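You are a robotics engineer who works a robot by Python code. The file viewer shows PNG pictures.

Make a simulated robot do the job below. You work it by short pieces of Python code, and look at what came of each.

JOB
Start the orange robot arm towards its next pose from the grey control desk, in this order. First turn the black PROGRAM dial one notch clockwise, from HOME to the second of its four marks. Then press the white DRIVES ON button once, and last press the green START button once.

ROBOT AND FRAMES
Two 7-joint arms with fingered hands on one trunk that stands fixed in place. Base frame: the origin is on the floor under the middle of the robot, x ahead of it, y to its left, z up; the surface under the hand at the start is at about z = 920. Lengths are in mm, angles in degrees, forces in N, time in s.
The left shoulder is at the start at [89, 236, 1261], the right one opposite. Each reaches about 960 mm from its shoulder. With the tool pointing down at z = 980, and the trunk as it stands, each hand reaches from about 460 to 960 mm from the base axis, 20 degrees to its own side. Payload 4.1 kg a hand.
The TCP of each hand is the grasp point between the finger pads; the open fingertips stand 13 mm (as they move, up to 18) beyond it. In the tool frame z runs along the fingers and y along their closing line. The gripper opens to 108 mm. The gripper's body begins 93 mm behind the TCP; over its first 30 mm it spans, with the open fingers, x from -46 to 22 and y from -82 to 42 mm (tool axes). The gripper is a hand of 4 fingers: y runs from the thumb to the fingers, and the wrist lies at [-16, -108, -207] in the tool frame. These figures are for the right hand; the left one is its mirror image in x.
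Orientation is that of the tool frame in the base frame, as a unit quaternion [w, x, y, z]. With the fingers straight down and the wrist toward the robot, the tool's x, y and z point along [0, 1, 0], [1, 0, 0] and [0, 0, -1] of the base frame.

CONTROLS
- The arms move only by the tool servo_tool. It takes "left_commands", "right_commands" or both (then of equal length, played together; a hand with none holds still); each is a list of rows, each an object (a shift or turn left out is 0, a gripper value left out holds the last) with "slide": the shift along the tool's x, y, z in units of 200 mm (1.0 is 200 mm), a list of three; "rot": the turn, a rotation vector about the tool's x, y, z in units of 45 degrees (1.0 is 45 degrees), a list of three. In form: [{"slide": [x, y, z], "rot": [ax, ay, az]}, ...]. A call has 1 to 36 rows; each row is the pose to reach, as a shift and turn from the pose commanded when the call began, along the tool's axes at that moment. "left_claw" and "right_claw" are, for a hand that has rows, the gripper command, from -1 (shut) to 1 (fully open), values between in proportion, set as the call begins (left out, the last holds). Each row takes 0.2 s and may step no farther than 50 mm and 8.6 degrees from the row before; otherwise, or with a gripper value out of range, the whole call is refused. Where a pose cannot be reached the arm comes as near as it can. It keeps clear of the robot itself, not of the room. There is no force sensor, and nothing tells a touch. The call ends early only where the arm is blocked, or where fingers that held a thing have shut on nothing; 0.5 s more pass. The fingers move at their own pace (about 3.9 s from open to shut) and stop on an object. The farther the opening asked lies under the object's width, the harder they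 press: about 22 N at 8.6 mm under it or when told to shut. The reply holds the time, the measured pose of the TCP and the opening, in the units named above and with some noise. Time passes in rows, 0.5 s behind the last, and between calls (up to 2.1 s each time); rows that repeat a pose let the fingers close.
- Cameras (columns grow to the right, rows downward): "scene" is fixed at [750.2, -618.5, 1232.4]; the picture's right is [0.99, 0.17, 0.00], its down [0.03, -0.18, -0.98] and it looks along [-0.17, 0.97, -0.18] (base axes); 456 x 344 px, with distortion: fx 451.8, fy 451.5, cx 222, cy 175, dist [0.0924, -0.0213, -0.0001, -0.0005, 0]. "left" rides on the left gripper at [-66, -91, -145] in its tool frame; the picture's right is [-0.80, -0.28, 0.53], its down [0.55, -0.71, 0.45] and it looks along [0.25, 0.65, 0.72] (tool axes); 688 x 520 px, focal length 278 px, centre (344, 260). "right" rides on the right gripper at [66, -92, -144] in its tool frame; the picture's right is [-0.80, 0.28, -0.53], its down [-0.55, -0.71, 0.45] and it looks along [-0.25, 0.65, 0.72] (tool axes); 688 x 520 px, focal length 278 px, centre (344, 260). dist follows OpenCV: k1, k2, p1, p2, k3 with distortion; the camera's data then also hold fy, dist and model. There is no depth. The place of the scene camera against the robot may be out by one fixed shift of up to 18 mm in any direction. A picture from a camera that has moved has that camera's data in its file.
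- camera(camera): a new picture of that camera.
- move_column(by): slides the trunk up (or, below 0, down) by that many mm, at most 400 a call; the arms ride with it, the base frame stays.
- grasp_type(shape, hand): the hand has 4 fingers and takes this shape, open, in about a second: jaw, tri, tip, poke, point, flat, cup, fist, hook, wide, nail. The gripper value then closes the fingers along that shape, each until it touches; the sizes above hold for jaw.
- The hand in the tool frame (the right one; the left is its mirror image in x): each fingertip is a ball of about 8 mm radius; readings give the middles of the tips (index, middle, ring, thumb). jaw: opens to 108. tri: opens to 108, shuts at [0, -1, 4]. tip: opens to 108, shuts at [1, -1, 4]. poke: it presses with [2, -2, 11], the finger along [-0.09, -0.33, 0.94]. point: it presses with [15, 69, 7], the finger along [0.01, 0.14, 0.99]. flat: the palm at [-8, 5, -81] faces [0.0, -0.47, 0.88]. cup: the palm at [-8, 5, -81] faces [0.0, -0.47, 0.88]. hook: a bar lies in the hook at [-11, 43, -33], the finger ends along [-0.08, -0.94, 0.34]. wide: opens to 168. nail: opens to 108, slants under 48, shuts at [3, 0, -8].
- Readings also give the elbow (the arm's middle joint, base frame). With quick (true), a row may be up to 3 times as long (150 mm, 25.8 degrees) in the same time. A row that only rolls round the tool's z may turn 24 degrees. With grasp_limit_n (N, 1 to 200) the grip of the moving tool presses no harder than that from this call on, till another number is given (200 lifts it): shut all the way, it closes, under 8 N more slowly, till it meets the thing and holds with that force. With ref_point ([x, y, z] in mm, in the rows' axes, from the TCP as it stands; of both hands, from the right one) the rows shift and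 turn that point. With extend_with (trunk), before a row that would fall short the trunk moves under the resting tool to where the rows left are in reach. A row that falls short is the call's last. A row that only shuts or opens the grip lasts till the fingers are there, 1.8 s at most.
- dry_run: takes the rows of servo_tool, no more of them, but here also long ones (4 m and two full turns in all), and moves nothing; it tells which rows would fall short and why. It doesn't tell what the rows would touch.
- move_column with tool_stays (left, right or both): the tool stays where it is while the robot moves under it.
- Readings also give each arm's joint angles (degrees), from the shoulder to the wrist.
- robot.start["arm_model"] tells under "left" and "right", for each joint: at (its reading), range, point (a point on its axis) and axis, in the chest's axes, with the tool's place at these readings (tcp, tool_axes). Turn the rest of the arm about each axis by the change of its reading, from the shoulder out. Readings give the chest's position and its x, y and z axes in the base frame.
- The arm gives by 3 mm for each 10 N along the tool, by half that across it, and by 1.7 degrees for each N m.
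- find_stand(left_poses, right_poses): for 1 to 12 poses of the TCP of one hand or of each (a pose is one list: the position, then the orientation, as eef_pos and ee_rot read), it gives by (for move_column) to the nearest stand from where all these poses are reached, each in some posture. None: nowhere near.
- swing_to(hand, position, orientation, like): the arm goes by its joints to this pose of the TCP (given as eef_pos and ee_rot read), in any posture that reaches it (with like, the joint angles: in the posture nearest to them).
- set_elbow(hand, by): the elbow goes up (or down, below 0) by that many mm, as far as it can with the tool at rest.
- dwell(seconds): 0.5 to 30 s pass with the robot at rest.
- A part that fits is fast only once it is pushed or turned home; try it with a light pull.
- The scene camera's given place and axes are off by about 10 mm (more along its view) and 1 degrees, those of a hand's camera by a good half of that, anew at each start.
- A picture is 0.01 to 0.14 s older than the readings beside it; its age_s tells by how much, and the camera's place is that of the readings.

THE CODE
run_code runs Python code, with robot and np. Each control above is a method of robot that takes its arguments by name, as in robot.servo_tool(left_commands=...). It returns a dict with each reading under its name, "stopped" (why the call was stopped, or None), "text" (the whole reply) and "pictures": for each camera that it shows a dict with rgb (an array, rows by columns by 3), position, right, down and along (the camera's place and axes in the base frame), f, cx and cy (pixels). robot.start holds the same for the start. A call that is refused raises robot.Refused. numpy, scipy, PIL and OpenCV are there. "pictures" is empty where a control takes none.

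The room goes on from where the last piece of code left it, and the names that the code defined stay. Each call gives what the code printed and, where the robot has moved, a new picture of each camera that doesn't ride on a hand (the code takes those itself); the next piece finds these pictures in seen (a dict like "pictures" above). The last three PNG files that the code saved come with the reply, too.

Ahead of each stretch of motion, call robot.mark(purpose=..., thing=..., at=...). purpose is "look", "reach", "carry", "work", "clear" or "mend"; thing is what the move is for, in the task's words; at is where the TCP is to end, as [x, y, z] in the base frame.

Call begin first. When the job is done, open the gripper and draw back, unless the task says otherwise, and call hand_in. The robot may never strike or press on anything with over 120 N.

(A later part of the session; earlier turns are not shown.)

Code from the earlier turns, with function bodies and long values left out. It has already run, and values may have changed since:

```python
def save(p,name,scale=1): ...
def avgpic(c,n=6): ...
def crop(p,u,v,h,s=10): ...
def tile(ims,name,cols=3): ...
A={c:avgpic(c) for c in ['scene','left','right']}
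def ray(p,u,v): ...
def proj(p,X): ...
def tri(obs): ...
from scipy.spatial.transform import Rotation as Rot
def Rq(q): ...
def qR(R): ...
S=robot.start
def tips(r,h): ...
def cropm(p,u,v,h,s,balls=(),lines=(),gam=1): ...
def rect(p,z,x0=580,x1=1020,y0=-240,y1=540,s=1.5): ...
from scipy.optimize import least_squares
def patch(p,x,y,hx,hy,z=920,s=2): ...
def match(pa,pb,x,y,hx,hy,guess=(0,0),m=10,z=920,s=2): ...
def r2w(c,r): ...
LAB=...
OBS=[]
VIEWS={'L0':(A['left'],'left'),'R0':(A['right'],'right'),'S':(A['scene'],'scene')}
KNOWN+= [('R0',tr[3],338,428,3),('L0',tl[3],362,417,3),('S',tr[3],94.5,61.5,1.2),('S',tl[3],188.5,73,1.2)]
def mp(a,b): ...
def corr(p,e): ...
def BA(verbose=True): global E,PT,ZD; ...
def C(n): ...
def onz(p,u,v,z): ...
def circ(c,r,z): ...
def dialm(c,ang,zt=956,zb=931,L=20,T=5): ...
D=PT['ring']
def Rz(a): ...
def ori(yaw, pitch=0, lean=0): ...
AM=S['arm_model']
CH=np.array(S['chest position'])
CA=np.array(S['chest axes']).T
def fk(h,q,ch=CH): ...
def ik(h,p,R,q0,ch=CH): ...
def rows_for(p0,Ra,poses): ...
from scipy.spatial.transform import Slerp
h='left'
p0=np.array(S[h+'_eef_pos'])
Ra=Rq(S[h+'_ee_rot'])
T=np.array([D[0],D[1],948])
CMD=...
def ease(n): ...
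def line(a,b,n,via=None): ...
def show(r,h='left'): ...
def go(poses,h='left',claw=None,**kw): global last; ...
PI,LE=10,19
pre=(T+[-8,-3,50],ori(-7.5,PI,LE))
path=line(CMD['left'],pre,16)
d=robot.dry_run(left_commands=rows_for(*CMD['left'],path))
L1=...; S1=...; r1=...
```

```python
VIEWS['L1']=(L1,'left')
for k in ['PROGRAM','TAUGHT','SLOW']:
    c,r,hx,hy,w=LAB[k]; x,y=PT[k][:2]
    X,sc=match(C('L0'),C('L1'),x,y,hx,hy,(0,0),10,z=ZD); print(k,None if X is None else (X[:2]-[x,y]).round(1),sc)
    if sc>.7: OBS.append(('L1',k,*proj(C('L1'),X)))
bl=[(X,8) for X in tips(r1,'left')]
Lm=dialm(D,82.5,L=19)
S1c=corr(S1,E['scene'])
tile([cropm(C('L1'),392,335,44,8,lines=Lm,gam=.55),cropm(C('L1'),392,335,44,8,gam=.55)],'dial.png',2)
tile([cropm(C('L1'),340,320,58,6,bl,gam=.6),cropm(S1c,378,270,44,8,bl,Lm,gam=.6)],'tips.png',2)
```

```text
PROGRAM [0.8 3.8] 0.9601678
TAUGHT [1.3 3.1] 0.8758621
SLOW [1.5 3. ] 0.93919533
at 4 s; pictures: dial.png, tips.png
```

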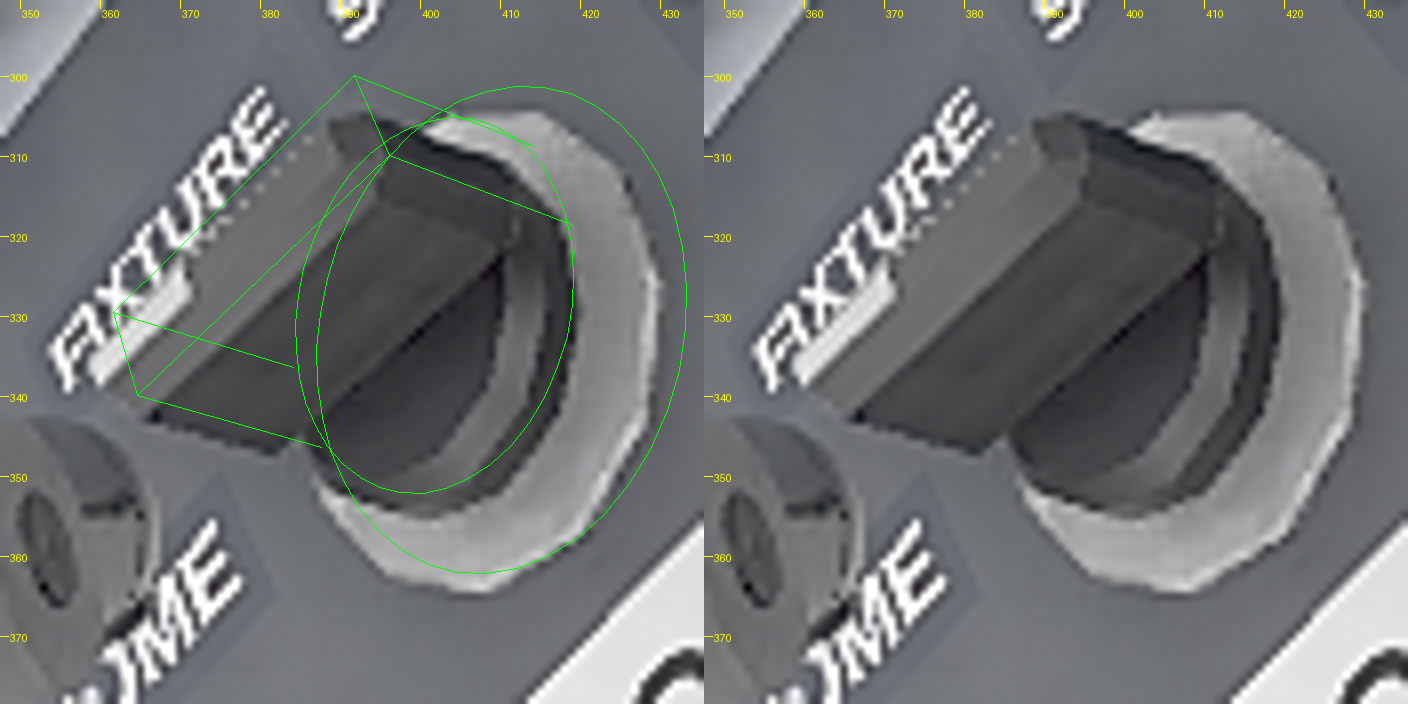

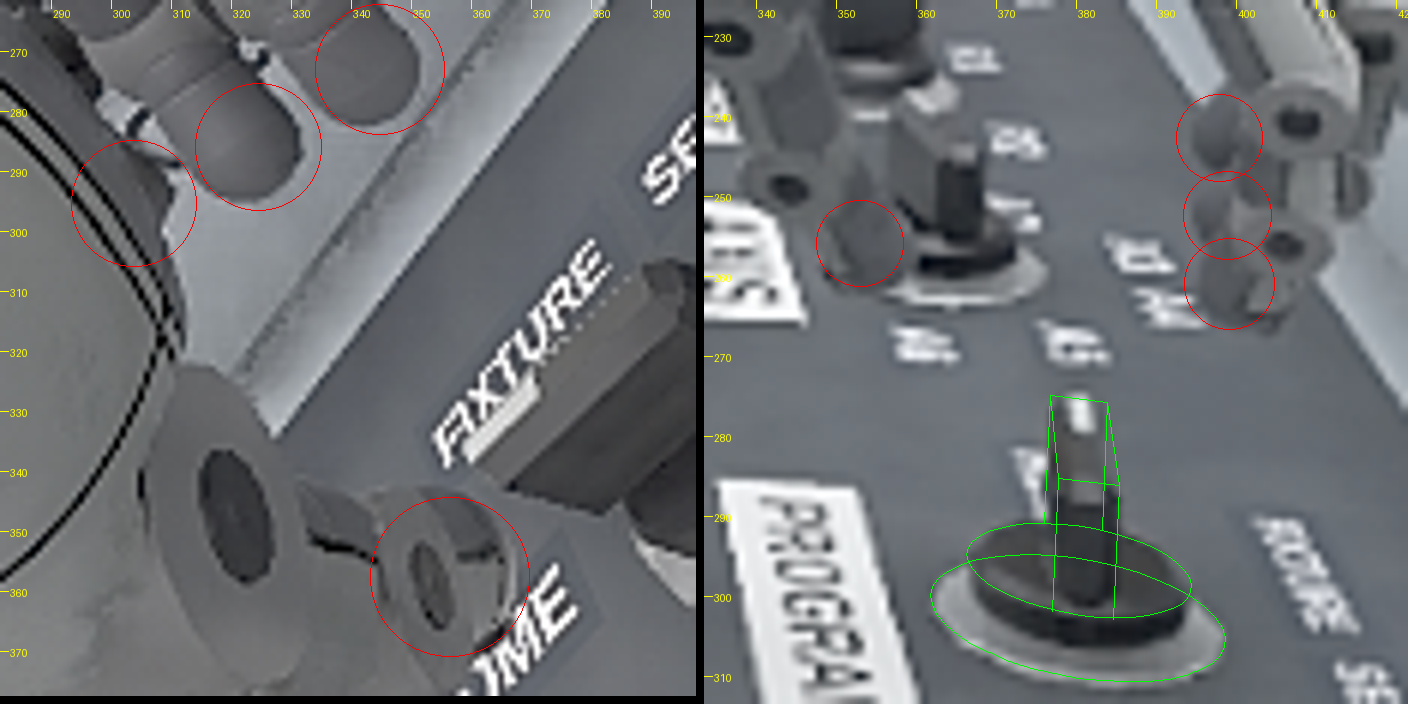

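```python
rc=proj(C('L1'),PT['ring'])+[-3.3,2.8]
OBS+=[('L1','stripeA',358.7,336.7),('L1','stripeB',370.5,325.3),('L1','stripe',364.5,331),('L1','ring',*rc)]
t1=tips(r1,'left')
KNOWN+=[('L1',t1[0],342.7,273,1.2),('L1',t1[1],322.7,286,1.2),('S',t1[3],353,256.3,.8),('S',t1[0],399.3,260.6,.8),('S',t1[1],399,252.3,.8),('S',t1[2],398.3,242.6,.8)]
BA(); D=PT['ring']
Lm=dialm(D,82.5,L=19,zt=PT['stripe'][2]-.5,zb=D[2]+9)
bl=[(X,8) for X in t1]
tile([cropm(C('L1'),392,335,44,8,bl,lines=Lm,gam=.55),cropm(corr(S1,E['scene']),378,270,44,8,bl,Lm,gam=.6)],'dial.png',2)
Rg=ori(-7.5,PI,LE)
ft=np.array([[-9,13,4.5],[10,13,4.5],[28,8,0],[0,-13,3]])
w=ft@Rg.T; print('tips rel TCP in bar frame (across, along, up)',(w@Rz(-7.5)).round(1))
print('cam vs reading',L1['position'],np.array(r1['left_eef_pos'])+Rq(r1['left_ee_rot'])@(Rq(S['left_ee_rot']).T@(A['left']['position']-S['left_eef_pos'])))
```

```text
cost 16.990285088098425 zd 919.8917858885803 0.7667812344824234
left [ 1.89 -0.53 -5.55 -0.54 -0.26 -0.28]
right [-8.98  2.03  9.36  0.01 -0.54 -0.07]
scene [ 5.11  4.31 -6.47  0.04  0.34  0.51]
green [681.1 -49.7 932.2] [0.9 1.  1.1]
white [679.9 270.7 932.8] [1.2 1.4 1.9]
stripe [882.8  42.7 957.1] [0.9 0.9 1. ]
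stripeA [883.9  50.5 957. ] [0.9 0.9 1. ]
stripeB [881.8  34.8 957.2] [0.9 0.9 1. ]
ring [881.2  31.5 922.2] [1.  0.9 1.1]
big []
known [-0.9  0.2  1.2  0.3  1.   0.8 -0.4 -0.1 -1.3 -0.1 -1.5  1.   0.7  0.7
 -0.8 -0.9 -1.5  0.1  0.2  0.3  0.5  0.2  0.3  0.   0.2  0.3  0.3  1.3
  0.4  1.   0.1  0.8]
tips rel TCP in bar frame (across, along, up) [[ 13.6  -7.8  -5. ]
 [ 13.6  10.2   1.2]
 [  7.9  26.   10.4]
 [-12.3   1.7  -4.9]]
cam vs reading [ 743.8  -62.1 1094.7] [ 743.50856157  -62.60295514 1093.21259592]
at 4 s; pictures: dial.png
```

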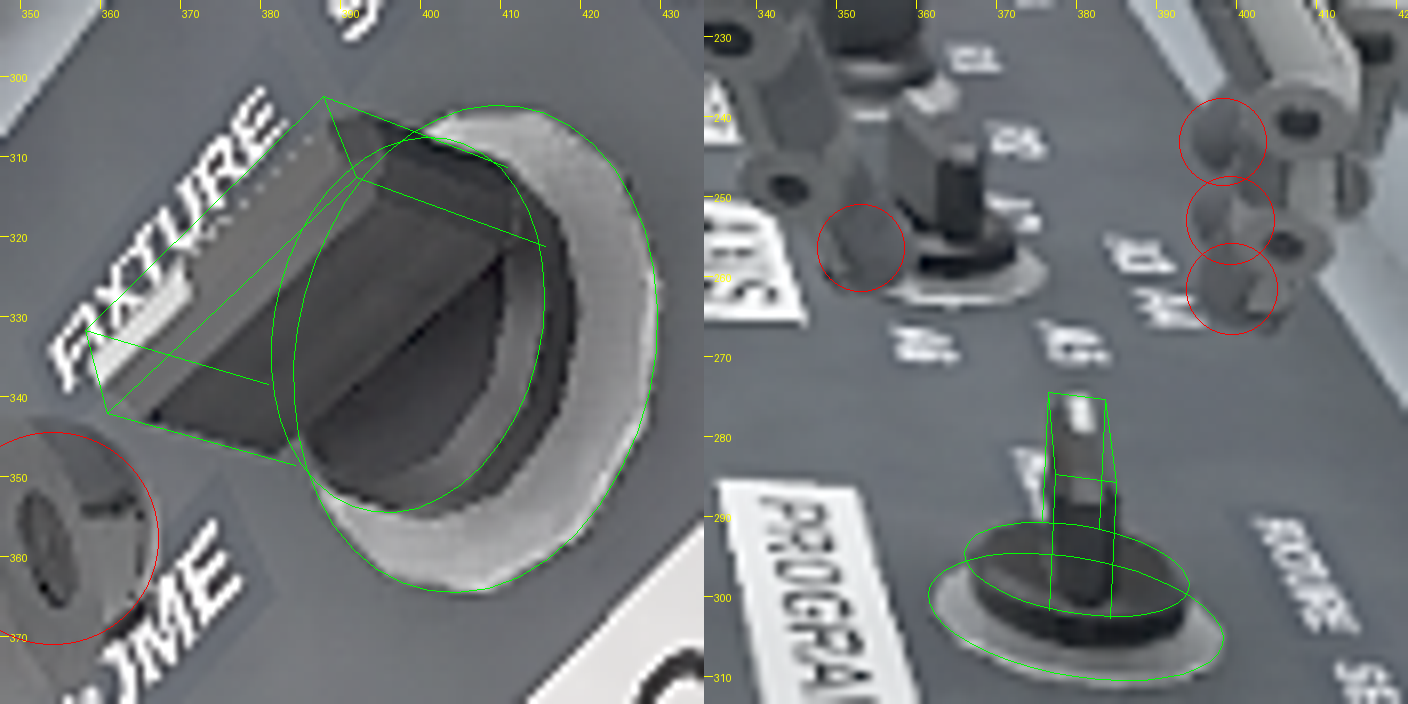

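```python
CMD['left']=(np.array([871.6,24.7,996.8]),CMD['left'][1])
TG=np.array([880.6,31.5,947.8])
path=line(CMD['left'],(TG,Rg),5,via=(CMD['left'][0]+[6,5,-14],TG+[0,0,20]))
def turn(a0,a1,n): 
    c=np.array([D[0],D[1],TG[2]]); return [(c+Rz(-a)@(TG-c),Rz(-a)@Rg) for a in a0+(a1-a0)*ease(n)]
d=robot.dry_run(left_commands=rows_for(*CMD['left'],path+turn(0,60,12))); print(d['text'])
if 'every row is in reach' in d['text']:
    robot.mark(purpose='reach',thing='black PROGRAM dial',at=[float(v) for v in TG])
    r2=go(path,claw=-0.45)
    L2=avgpic('left',4); S2=avgpic('scene',4); print(L2['position'])
    bl=[(X,8) for X in tips(r2,'left')]
    tile([cropm(corr(L2,E['left']),355,315,58,6,bl,lines=Lm,gam=.55),cropm(corr(S2,E['scene']),378,280,44,8,bl,Lm,gam=.6)],'dial.png',2)
```

```text
every row is in reach
left fingertips at the last pose, as now bent (base frame): [[884.0, 1.0, 946.0], [901.0, 7.0, 952.0], [914.0, 14.0, 962.0], [874.0, 63.0, 942.0]]
t 5.2 stopped None
 pos [881.3  30.8 949.6] err [ 0.7 -0.7  1.8] rot err [ 0.1 -0.   0. ] w 28.1
 q [73.4, 13.1, -72.5, 48.9, 27.0, -59.2, 51.9] elbow [458.2, 207.7, 1152.0] chest [3.7, 0.1, 1250.0]
 tips [[900.4, 20.9, 947.3], [905.0, 36.8, 952.7], [906.6, 51.1, 962.2], [865.2, 34.1, 945.5]] [[-7.7, 20.0, 3.3], [9.6, 22.4, 4.0], [26.3, 22.8, -0.3], [-0.2, -16.9, 1.3]]
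[ 753.9  -55.4 1047.4]
at 5 s; pictures: scene, dial.png
```

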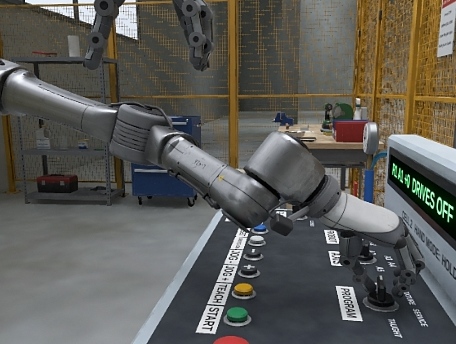

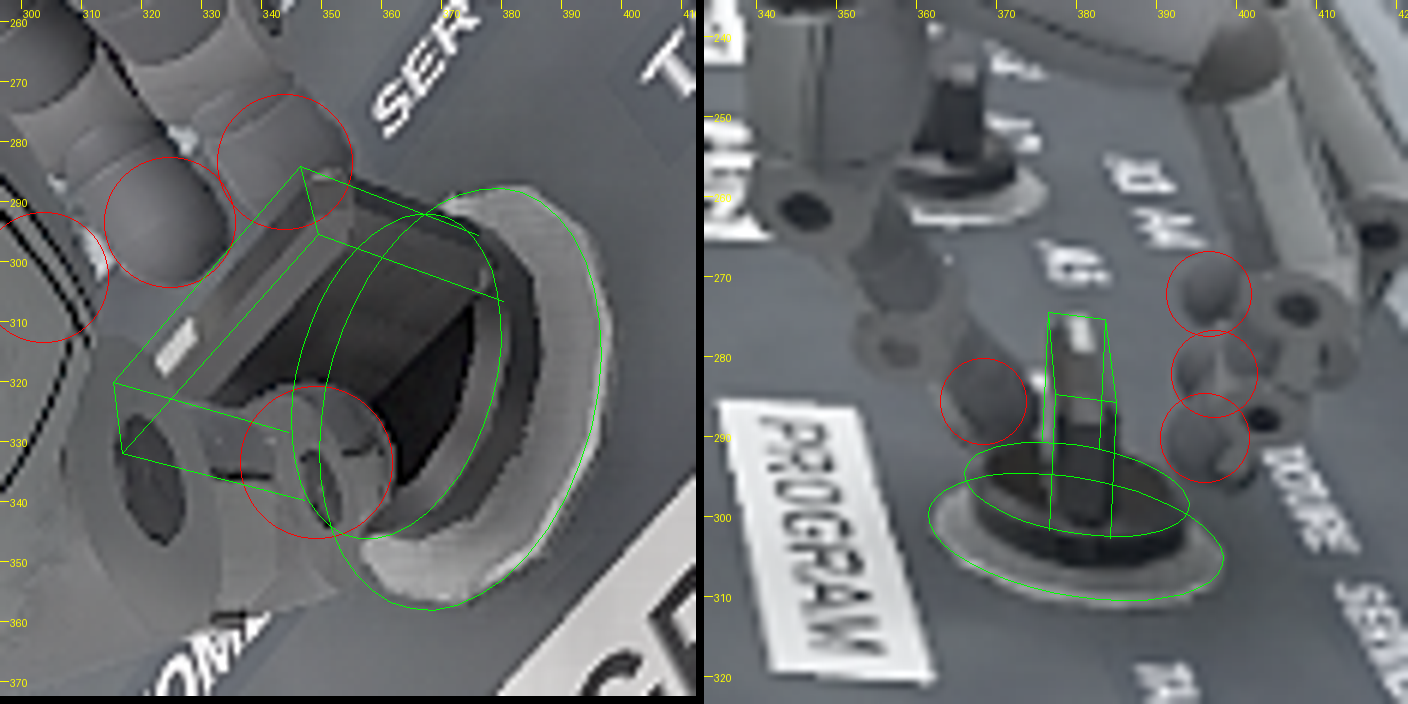

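```python
CMD['left']=(np.array([881.4,31.0,949.5]),Rg)
TG=np.array([880.4,31.2,946.2])
robot.mark(purpose='reach',thing='black PROGRAM dial',at=[float(v) for v in TG])
r3=go(line(CMD['left'],(TG,Rg),2)+[(TG,Rg)]*2,claw=-1)
def look(r,name='dial.png',ang=82.5):
    L=avgpic('left',4); Sx=avgpic('scene',4)
    bl=[(X,8) for X in tips(r,'left')]; Lm=dialm(D,ang,L=18.5,zt=956.3,zb=931)
    tile([cropm(corr(L,E['left']),355,315,58,6,bl,lines=Lm,gam=.55),cropm(corr(Sx,E['scene']),378,280,44,8,bl,Lm,gam=.6),cropm(L,355,315,58,6,gam=.55),cropm(Sx,378,280,44,8,gam=.6)],name,2)
    return L,Sx
L3,S3=look(r3); print(L3['position'])
```

```text
t 6.5 stopped None
 pos [879.2  31.3 949.1] err [-1.2  0.1  2.9] rot err [ 0.3  0.3 -0.1] w 4.5
 q [73.4, 13.0, -72.4, 48.8, 27.3, -59.4, 51.6] elbow [458.2, 207.7, 1152.0] chest [2.7, -1.3, 1247.5]
 tips [[889.8, 21.5, 942.9], [891.8, 38.6, 948.8], [887.1, 56.4, 957.9], [867.6, 34.3, 943.9]] [[-9.9, 11.1, 5.1], [8.3, 10.8, 5.1], [27.4, 4.4, 1.0], [-0.4, -12.6, 3.3]]
[ 751.4  -54.5 1049.1]
at 7 s; pictures: scene, dial.png
```

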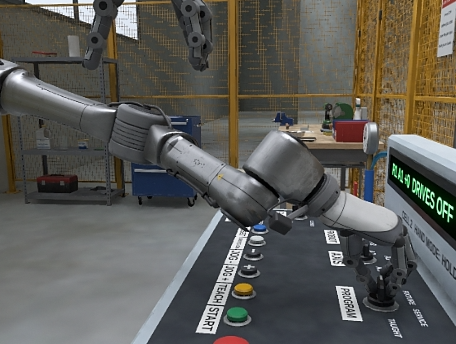

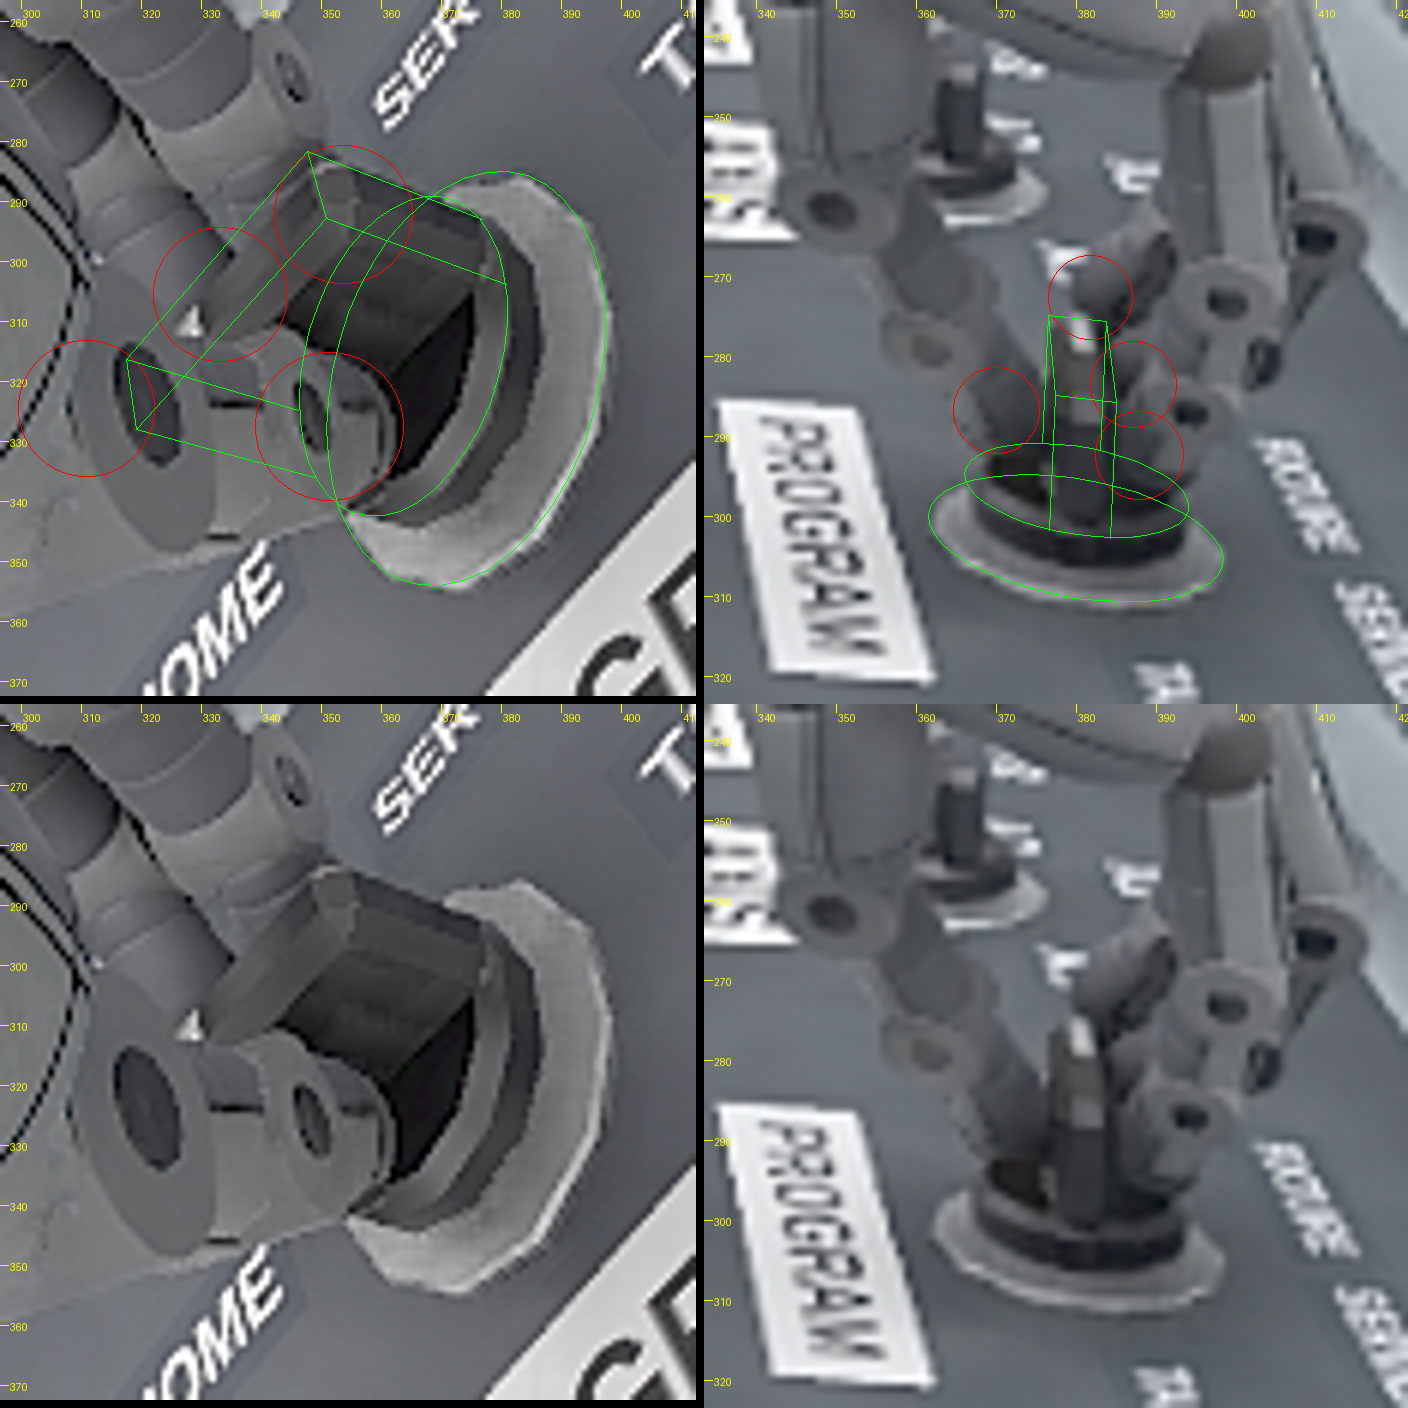

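```python
path=turn(0,57,12)
d=robot.dry_run(left_commands=rows_for(*CMD['left'],path)); print(d['text'])
if 'every row is in reach' in d['text']:
    robot.mark(purpose='work',thing='black PROGRAM dial',at=[float(v) for v in path[-1][0]])
    r4=go(path)
    L4,S4=look(r4,ang=27.5); save(L4,'left.png',2)
```

```text
every row is in reach
left fingertips at the last pose, as now bent (base frame): [[877.0, 20.0, 939.0], [893.0, 27.0, 945.0], [904.0, 40.0, 954.0], [875.0, 45.0, 940.0]]
t 9.4 stopped None
 pos [881.3  31.3 949.6] err [ 0.7 -0.7  3.4] rot err [ 0.2  0.1 -0.2] w 4.5
 q [75.7, 24.5, -70.8, 50.8, 91.9, -33.7, -39.3] elbow [463.4, 278.4, 1193.5] chest [3.2, -1.0, 1247.7]
 tips [[884.0, 20.1, 946.1], [895.4, 25.8, 950.5], [905.6, 39.8, 958.9], [877.7, 39.6, 946.1]] [[-3.3, 10.7, 4.4], [10.1, 10.4, 4.4], [27.2, 2.7, 0.0], [-0.9, -9.5, 1.8]]
at 9 s; pictures: scene, dial.png, left.png
```

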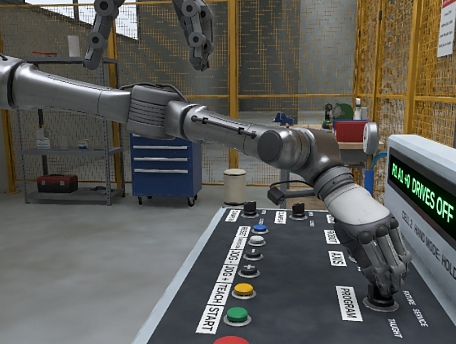

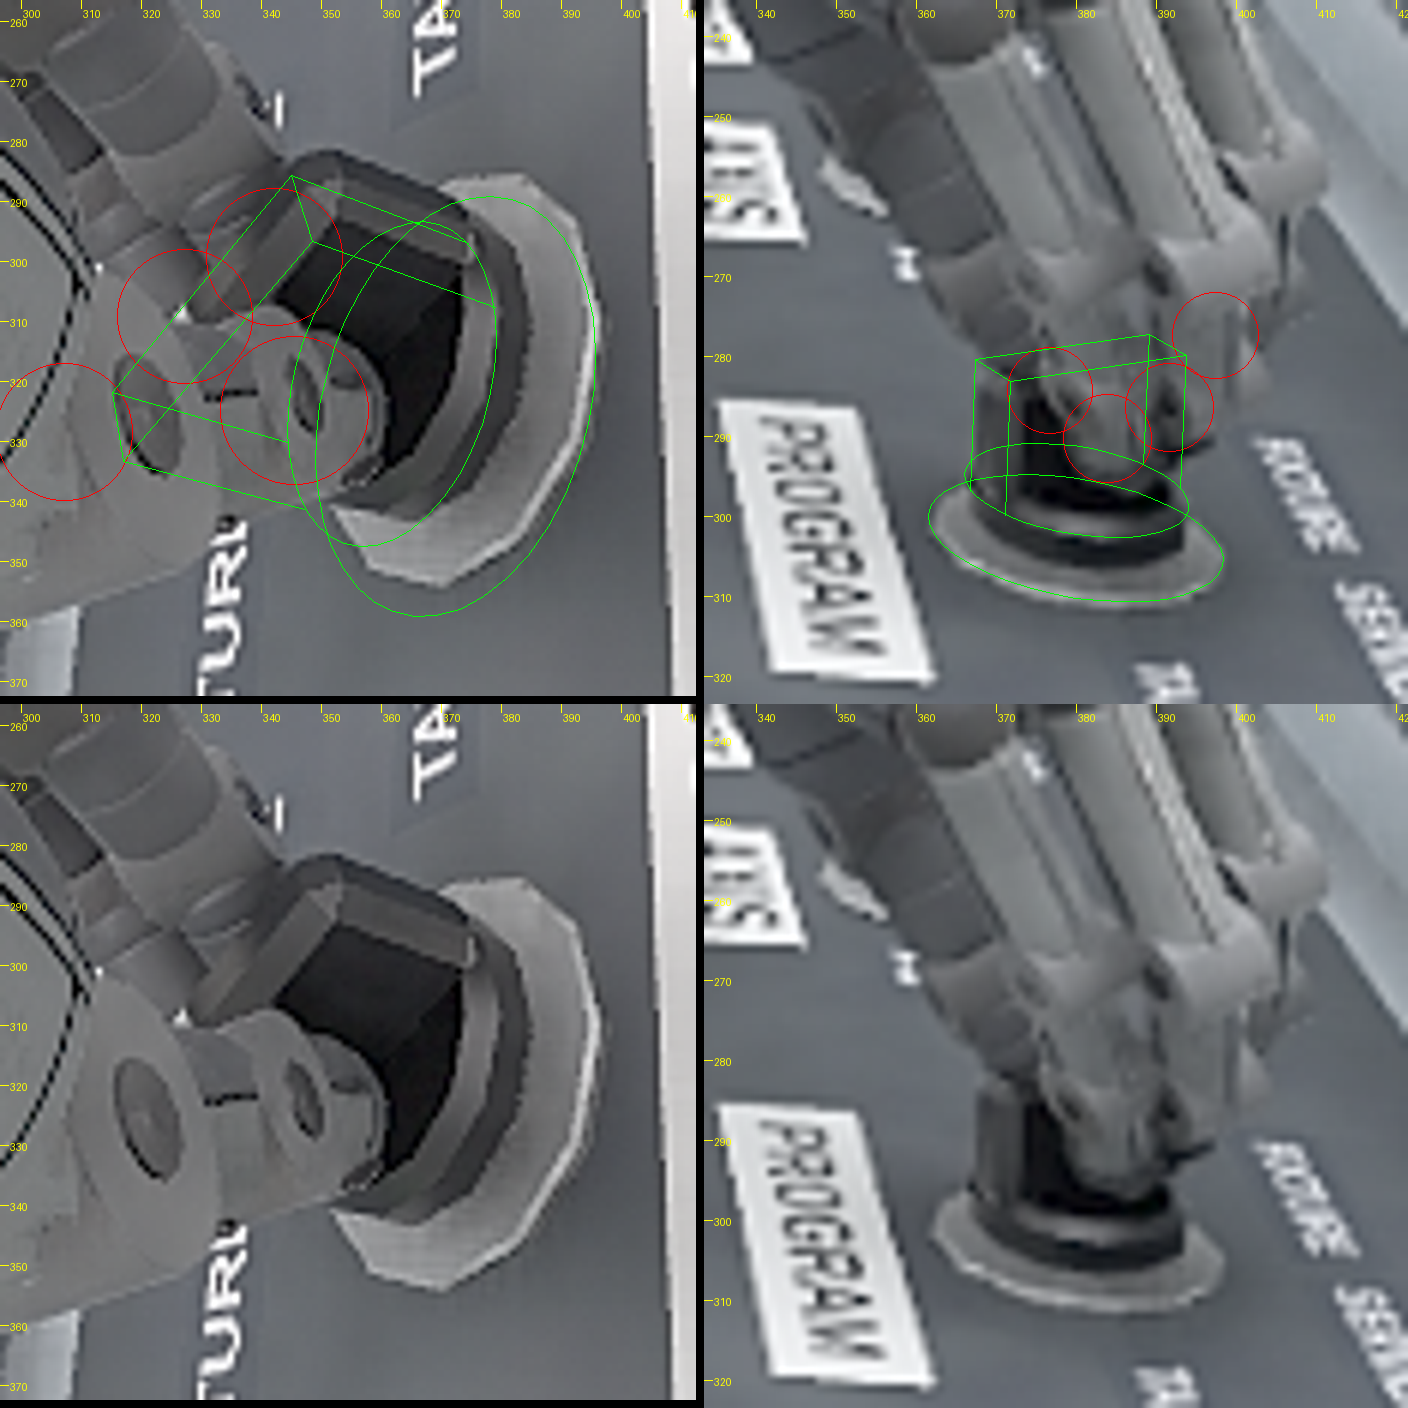

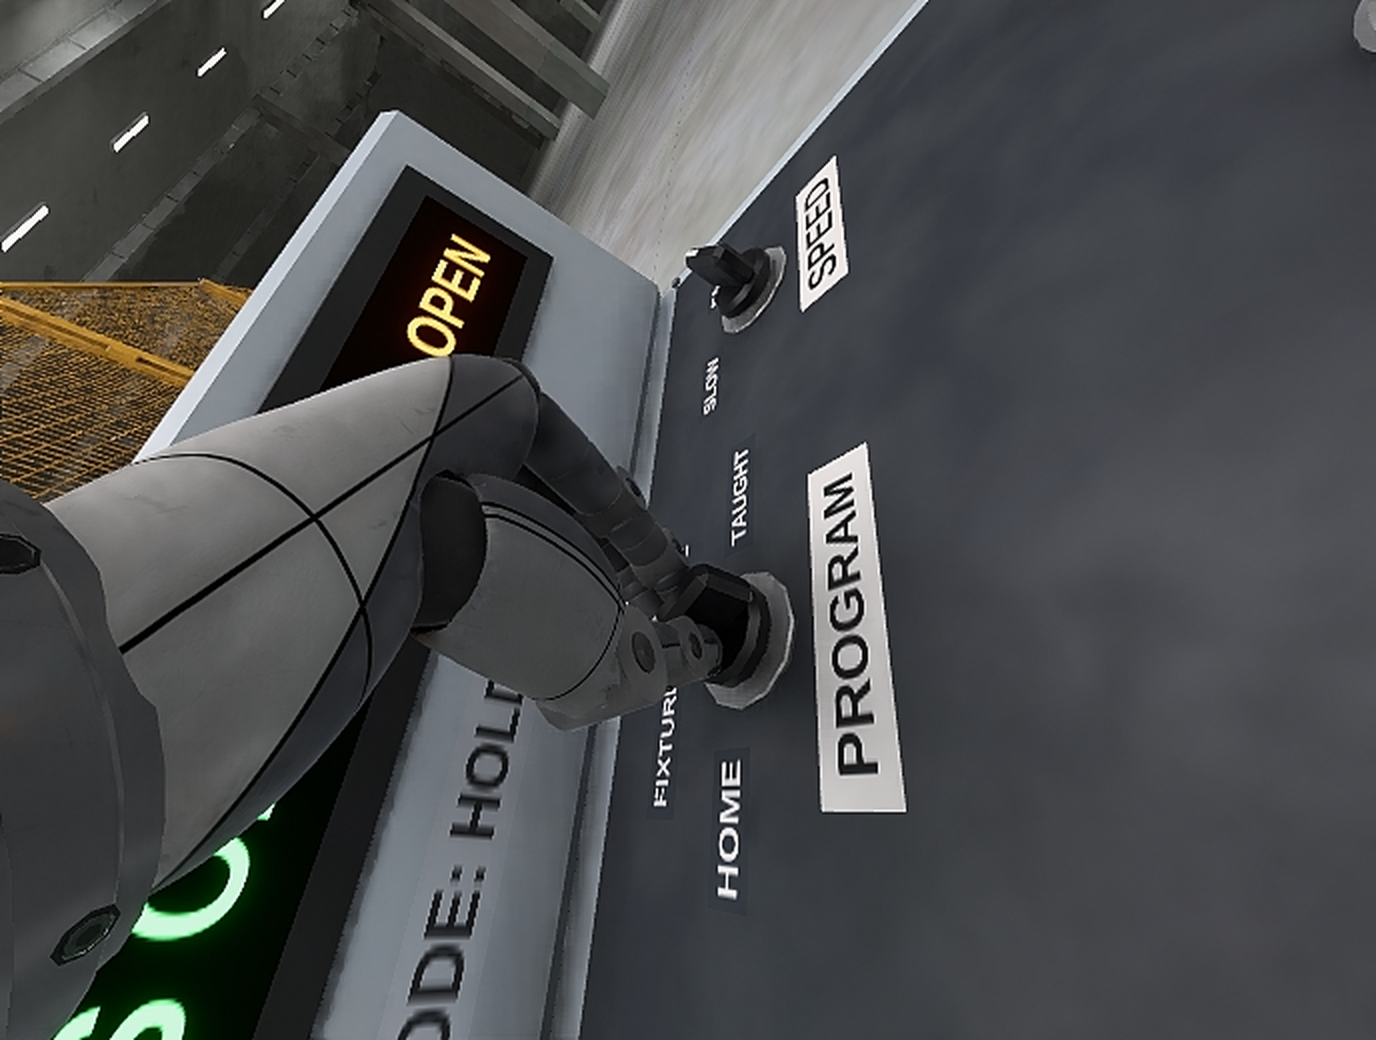

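```python
c=CMD['left']; up=(c[0]+[-14,8,62],c[1])
path=[c]*3+line(c,up,5,via=(c[0]+[0,0,22],c[0]+[-3,2,45]))
d=robot.dry_run(left_commands=rows_for(*c,path)); print(d['text'])
if 'every row is in reach' in d['text']:
    robot.mark(purpose='clear',thing='black PROGRAM dial',at=[float(v) for v in up[0]])
    r5=go(path,claw=-0.35)
    L5=avgpic('left',4); S5=avgpic('scene',4); R5=avgpic('right',4)
    Lm=dialm(D,27.5,L=18.5,zt=956.3,zb=931)
    u,v=proj(corr(L5,E['left']),D+[0,0,15])
    tile([cropm(corr(L5,E['left']),u,v,44,8,lines=Lm,gam=.55),cropm(corr(S5,E['scene']),378,280,44,8,lines=Lm,gam=.6)],'dial.png',2)
    save(L5,'left.png',2); save(R5,'right.png',2)
```

```text
every row is in reach
left fingertips at the last pose, as now bent (base frame): [[868.0, 30.0, 1003.0], [879.0, 36.0, 1008.0], [889.0, 49.0, 1016.0], [861.0, 50.0, 1003.0]]
t 13.4 stopped None
 pos [ 865.4   41.8 1008.2] err [-1.2  1.8  0. ] rot err [-0.1  0.3 -0.1] w 36.1
 q [78.8, 32.7, -73.5, 64.5, 87.7, -34.7, -27.2] elbow [462.6, 324.3, 1225.3] chest [4.9, 0.1, 1249.7]
 tips [[868.6, 15.6, 1006.2], [884.8, 21.9, 1011.8], [897.3, 30.0, 1021.3], [857.9, 66.4, 1002.0]] [[-8.5, 24.8, 3.6], [9.7, 26.0, 4.0], [26.7, 24.8, -0.5], [1.6, -26.3, 2.6]]
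at 13 s; pictures: scene, dial.png, left.png, right.png
```

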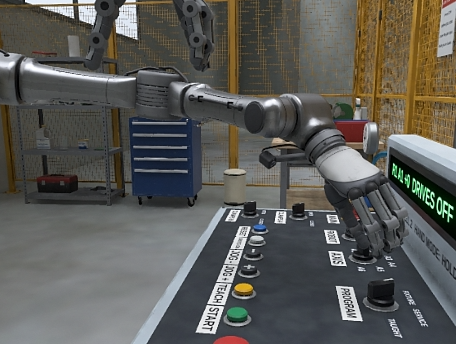

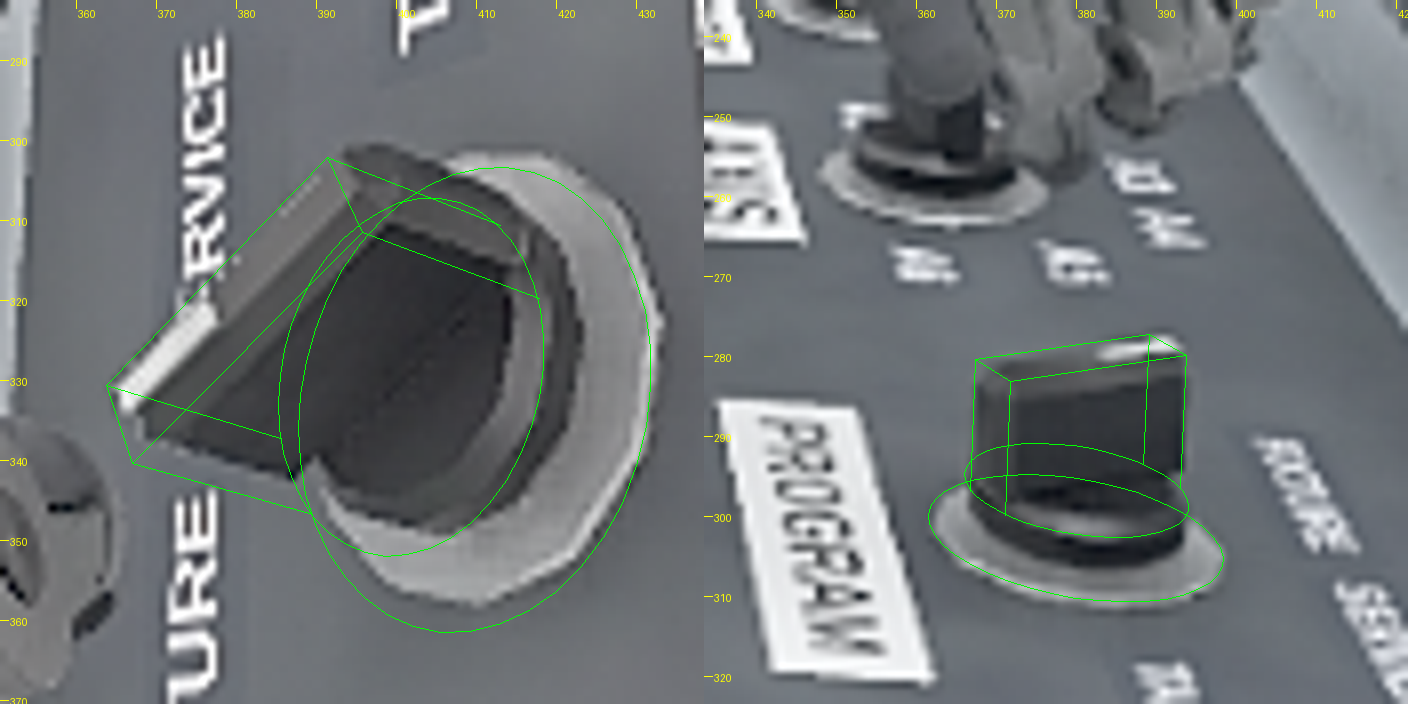

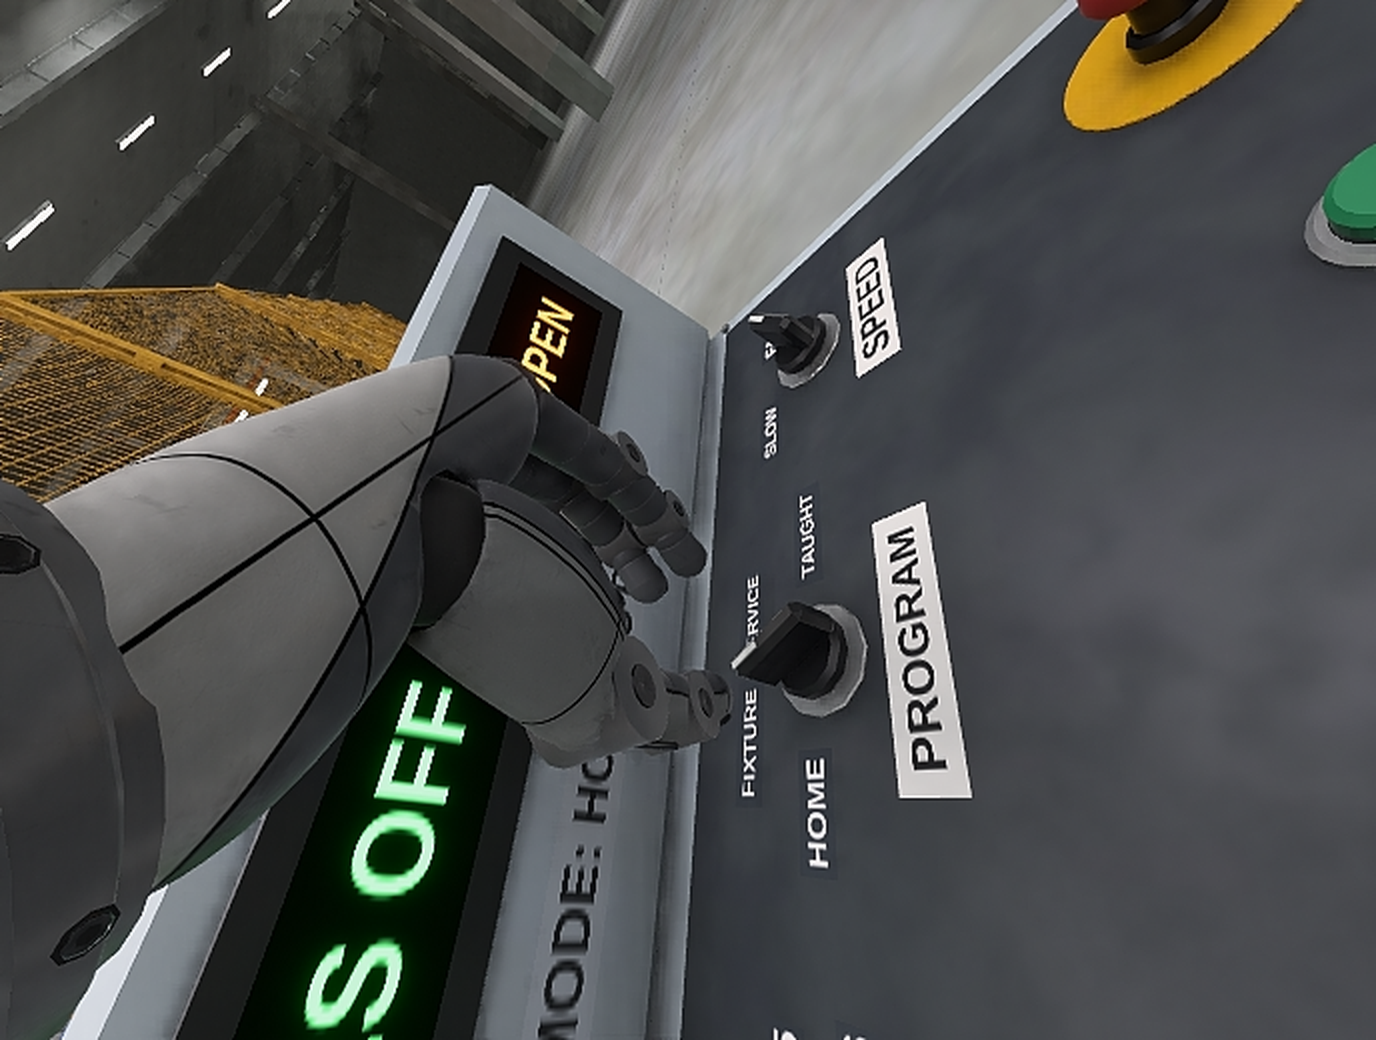

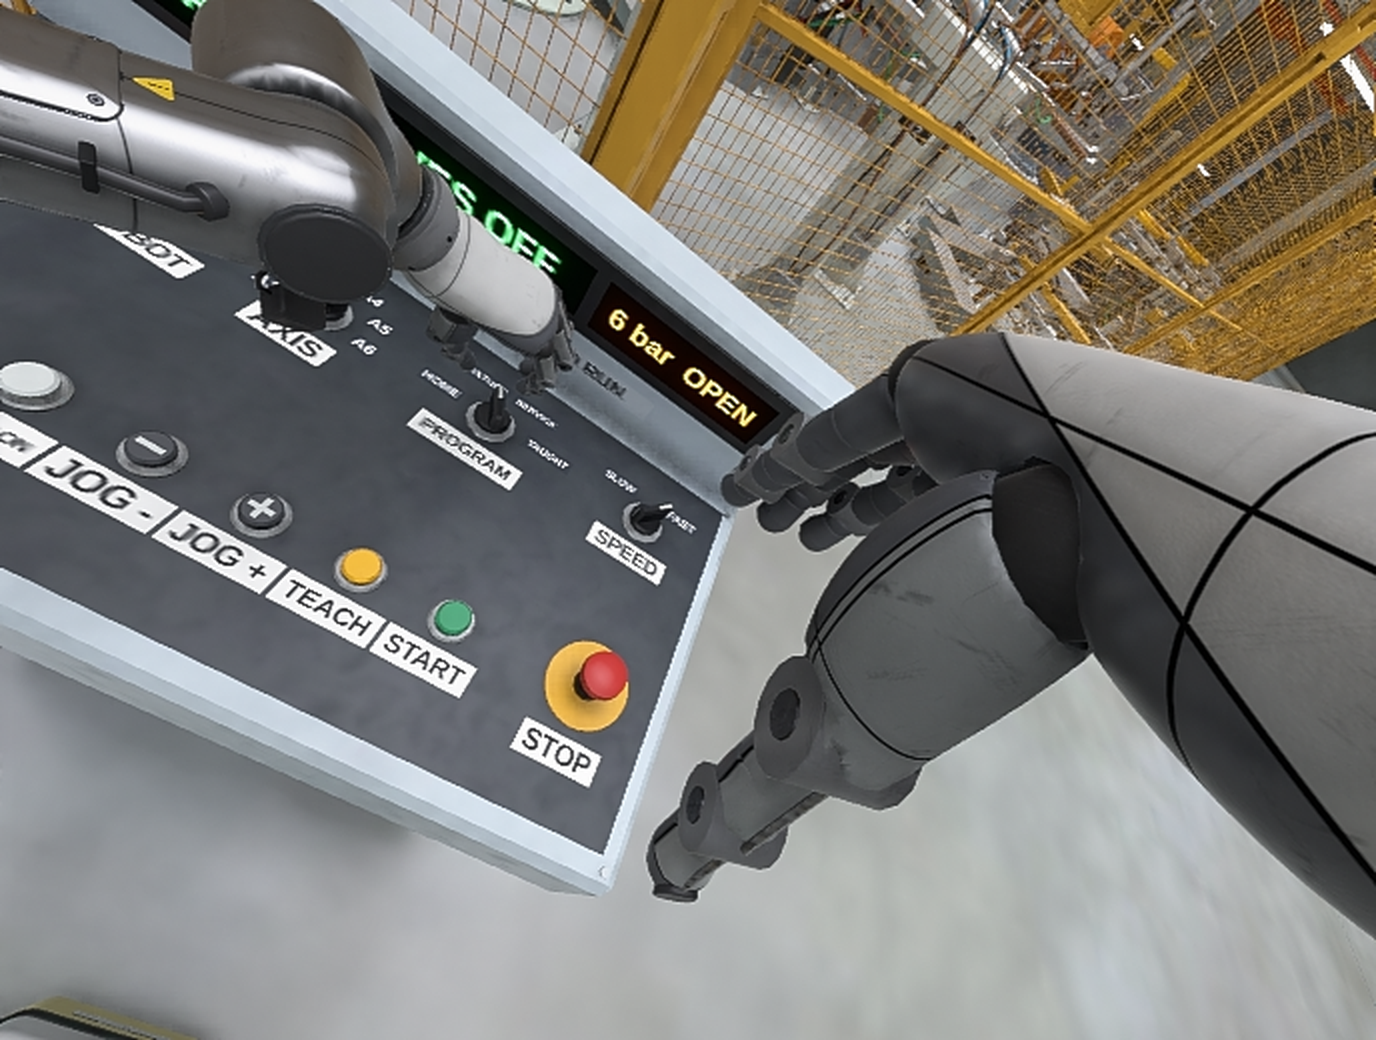

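```python
Rp=ori(-30,14,3); PK=np.array([-2,-2,11.])
W=PT['white'].copy(); G=PT['green'].copy(); W[2]=G[2]=932.3
def at(B,dz): return (B+[0,0,dz]-Rp@PK,Rp)
print('finger dir',Rp@[.09,-.33,.94])
c=(np.array([866.2,40.8,1009.0]),CMD['left'][1]); CMD['left']=c
hv=at(W,25)
path=line(c,hv,12,via=(c[0]+[-70,55,12],hv[0]+[25,-35,50]))
d=robot.dry_run(left_commands=rows_for(*c,path+[at(W,-8),at(W,40),at(G,40),at(G,-8)])); print(d['text'])
print([round(float(np.linalg.norm(a[0]-b[0]))) for a,b in zip([c]+path,path)])
if 'every row is in reach' in d['text']:
    robot.mark(purpose='reach',thing='white DRIVES ON button',at=[float(v) for v in hv[0]])
    g=robot.grasp_type(shape='poke',hand='left'); show(g)
    r6=go(path); print(r6['text'])
    L6=avgpic('left',4); S6=avgpic('scene',4)
def lookb(r,B,L,Sx,name='btn.png'):
    tp=np.array(r['left_eef_pos'])+Rq(r['left_ee_rot'])@PK; print('press point',tp.round(1),'rel',(tp-B).round(1))
    bl=[(tips(r,'left')[0],8)]; Lg=[circ(B,14.5,B[2]),circ(B,19,B[2]-10),[tp,[tp[0],tp[1],B[2]]]]
    a=corr(L,E['left']);b=corr(Sx,E['scene'])
    tile([cropm(a,*proj(a,B+[0,0,12]),58,6,bl,Lg,gam=.8),cropm(b,*proj(b,B+[0,0,20]),29,12,bl,Lg,gam=.8)],name,2)
lookb(r6,W,L6,S6); save(L6,'left.png',2)
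```

```text
finger dir [-0.0094647   0.16918867 -0.98584259]
every row is in reach
left fingertips at the last pose, as now bent (base frame): [[697.0, -68.0, 935.0], [707.0, -51.0, 936.0], [714.0, -36.0, 941.0], [660.0, -33.0, 925.0]]
[5, 16, 26, 34, 41, 44, 42, 36, 28, 20, 12, 4]
t 15.0 stopped None
 pos [ 865.3   42.2 1008.1] err [-0.9  1.4 -0.9] rot err [-0.2  0.1 -0.1] w 0.2
 q [78.7, 32.8, -73.6, 64.6, 87.6, -34.6, -27.1] elbow [461.5, 324.0, 1223.9] chest [4.9, 0.1, 1249.7]
 tips [[868.0, 35.6, 1003.2], [856.0, 50.7, 1052.4], [866.7, 60.8, 1068.2], [843.3, 39.5, 1045.9]] [[-2.0, 6.2, 5.7], [9.8, -3.9, -44.8], [28.1, -6.5, -55.9], [-7.7, 0.6, -43.1]]
t 18.4 stopped None
 pos [679.5 272.3 967.1] err [-0.5  0.  -1.4] rot err [-0.  -0.1 -0.1] w 0.2
 q [46.5, 70.9, -62.0, 113.5, 39.6, -34.4, 42.0] elbow [275.7, 564.5, 1187.8] chest [5.7, 1.0, 1247.8]
 tips [[679.4, 269.9, 963.9], [669.5, 286.6, 1016.2], [672.8, 303.8, 1025.1], [663.2, 271.7, 1008.3]] [[-2.3, 0.3, 3.3], [10.0, -3.5, -51.0], [26.9, -7.2, -60.2], [-6.5, -3.2, -43.7]]
t: 18.4
left_eef_pos: [679.5, 272.3, 967.1]
left_ee_rot: [0.093, 0.861, 0.492, 0.084]
left_width: 0.2
left_shape: poke
left_fingertips: [[-2.3, 0.3, 3.3], [10.0, -3.5, -51.0], [26.9, -7.2, -60.2], [-6.5, -3.2, -43.7]]
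left_joint angles: [46.5, 70.9, -62.0, 113.5, 39.6, -34.4, 42.0]
left_elbow: [275.7, 564.5, 1187.8]
right_eef_pos: [588.4, -116.5, 1263.6]
right_ee_rot: [0.0, 0.707, 0.707, -0.001]
right_width: 107.7
right_shape: jaw
right_fingertips: [[9.5, 61.2, 4.6], [-10.0, 62.0, 3.7], [-27.8, 61.9, -0.7], [-7.0, -61.5, 1.3]]
right_joint angles: [88.2, 56.7, -51.0, 125.4, 74.4, -102.0, 82.9]
right_elbow: [403.2, -446.5, 1346.7]
left joints allow a turn about the tool's z of: [20.0, -140.0]
trunk travel left (down, up): [-756.0, 184.0]
chest position: [5.7, 1.0, 1247.8]
chest axes: [[1.0, 0.0, -0.0041], [0.0, 1.0, -0.0008], [0.0041, 0.0008, 1.0]]
press point [679.4 270.7 955.9] rel [-0.5  0.  23.6]
at 18 s; pictures: scene, btn.png, left.png
```

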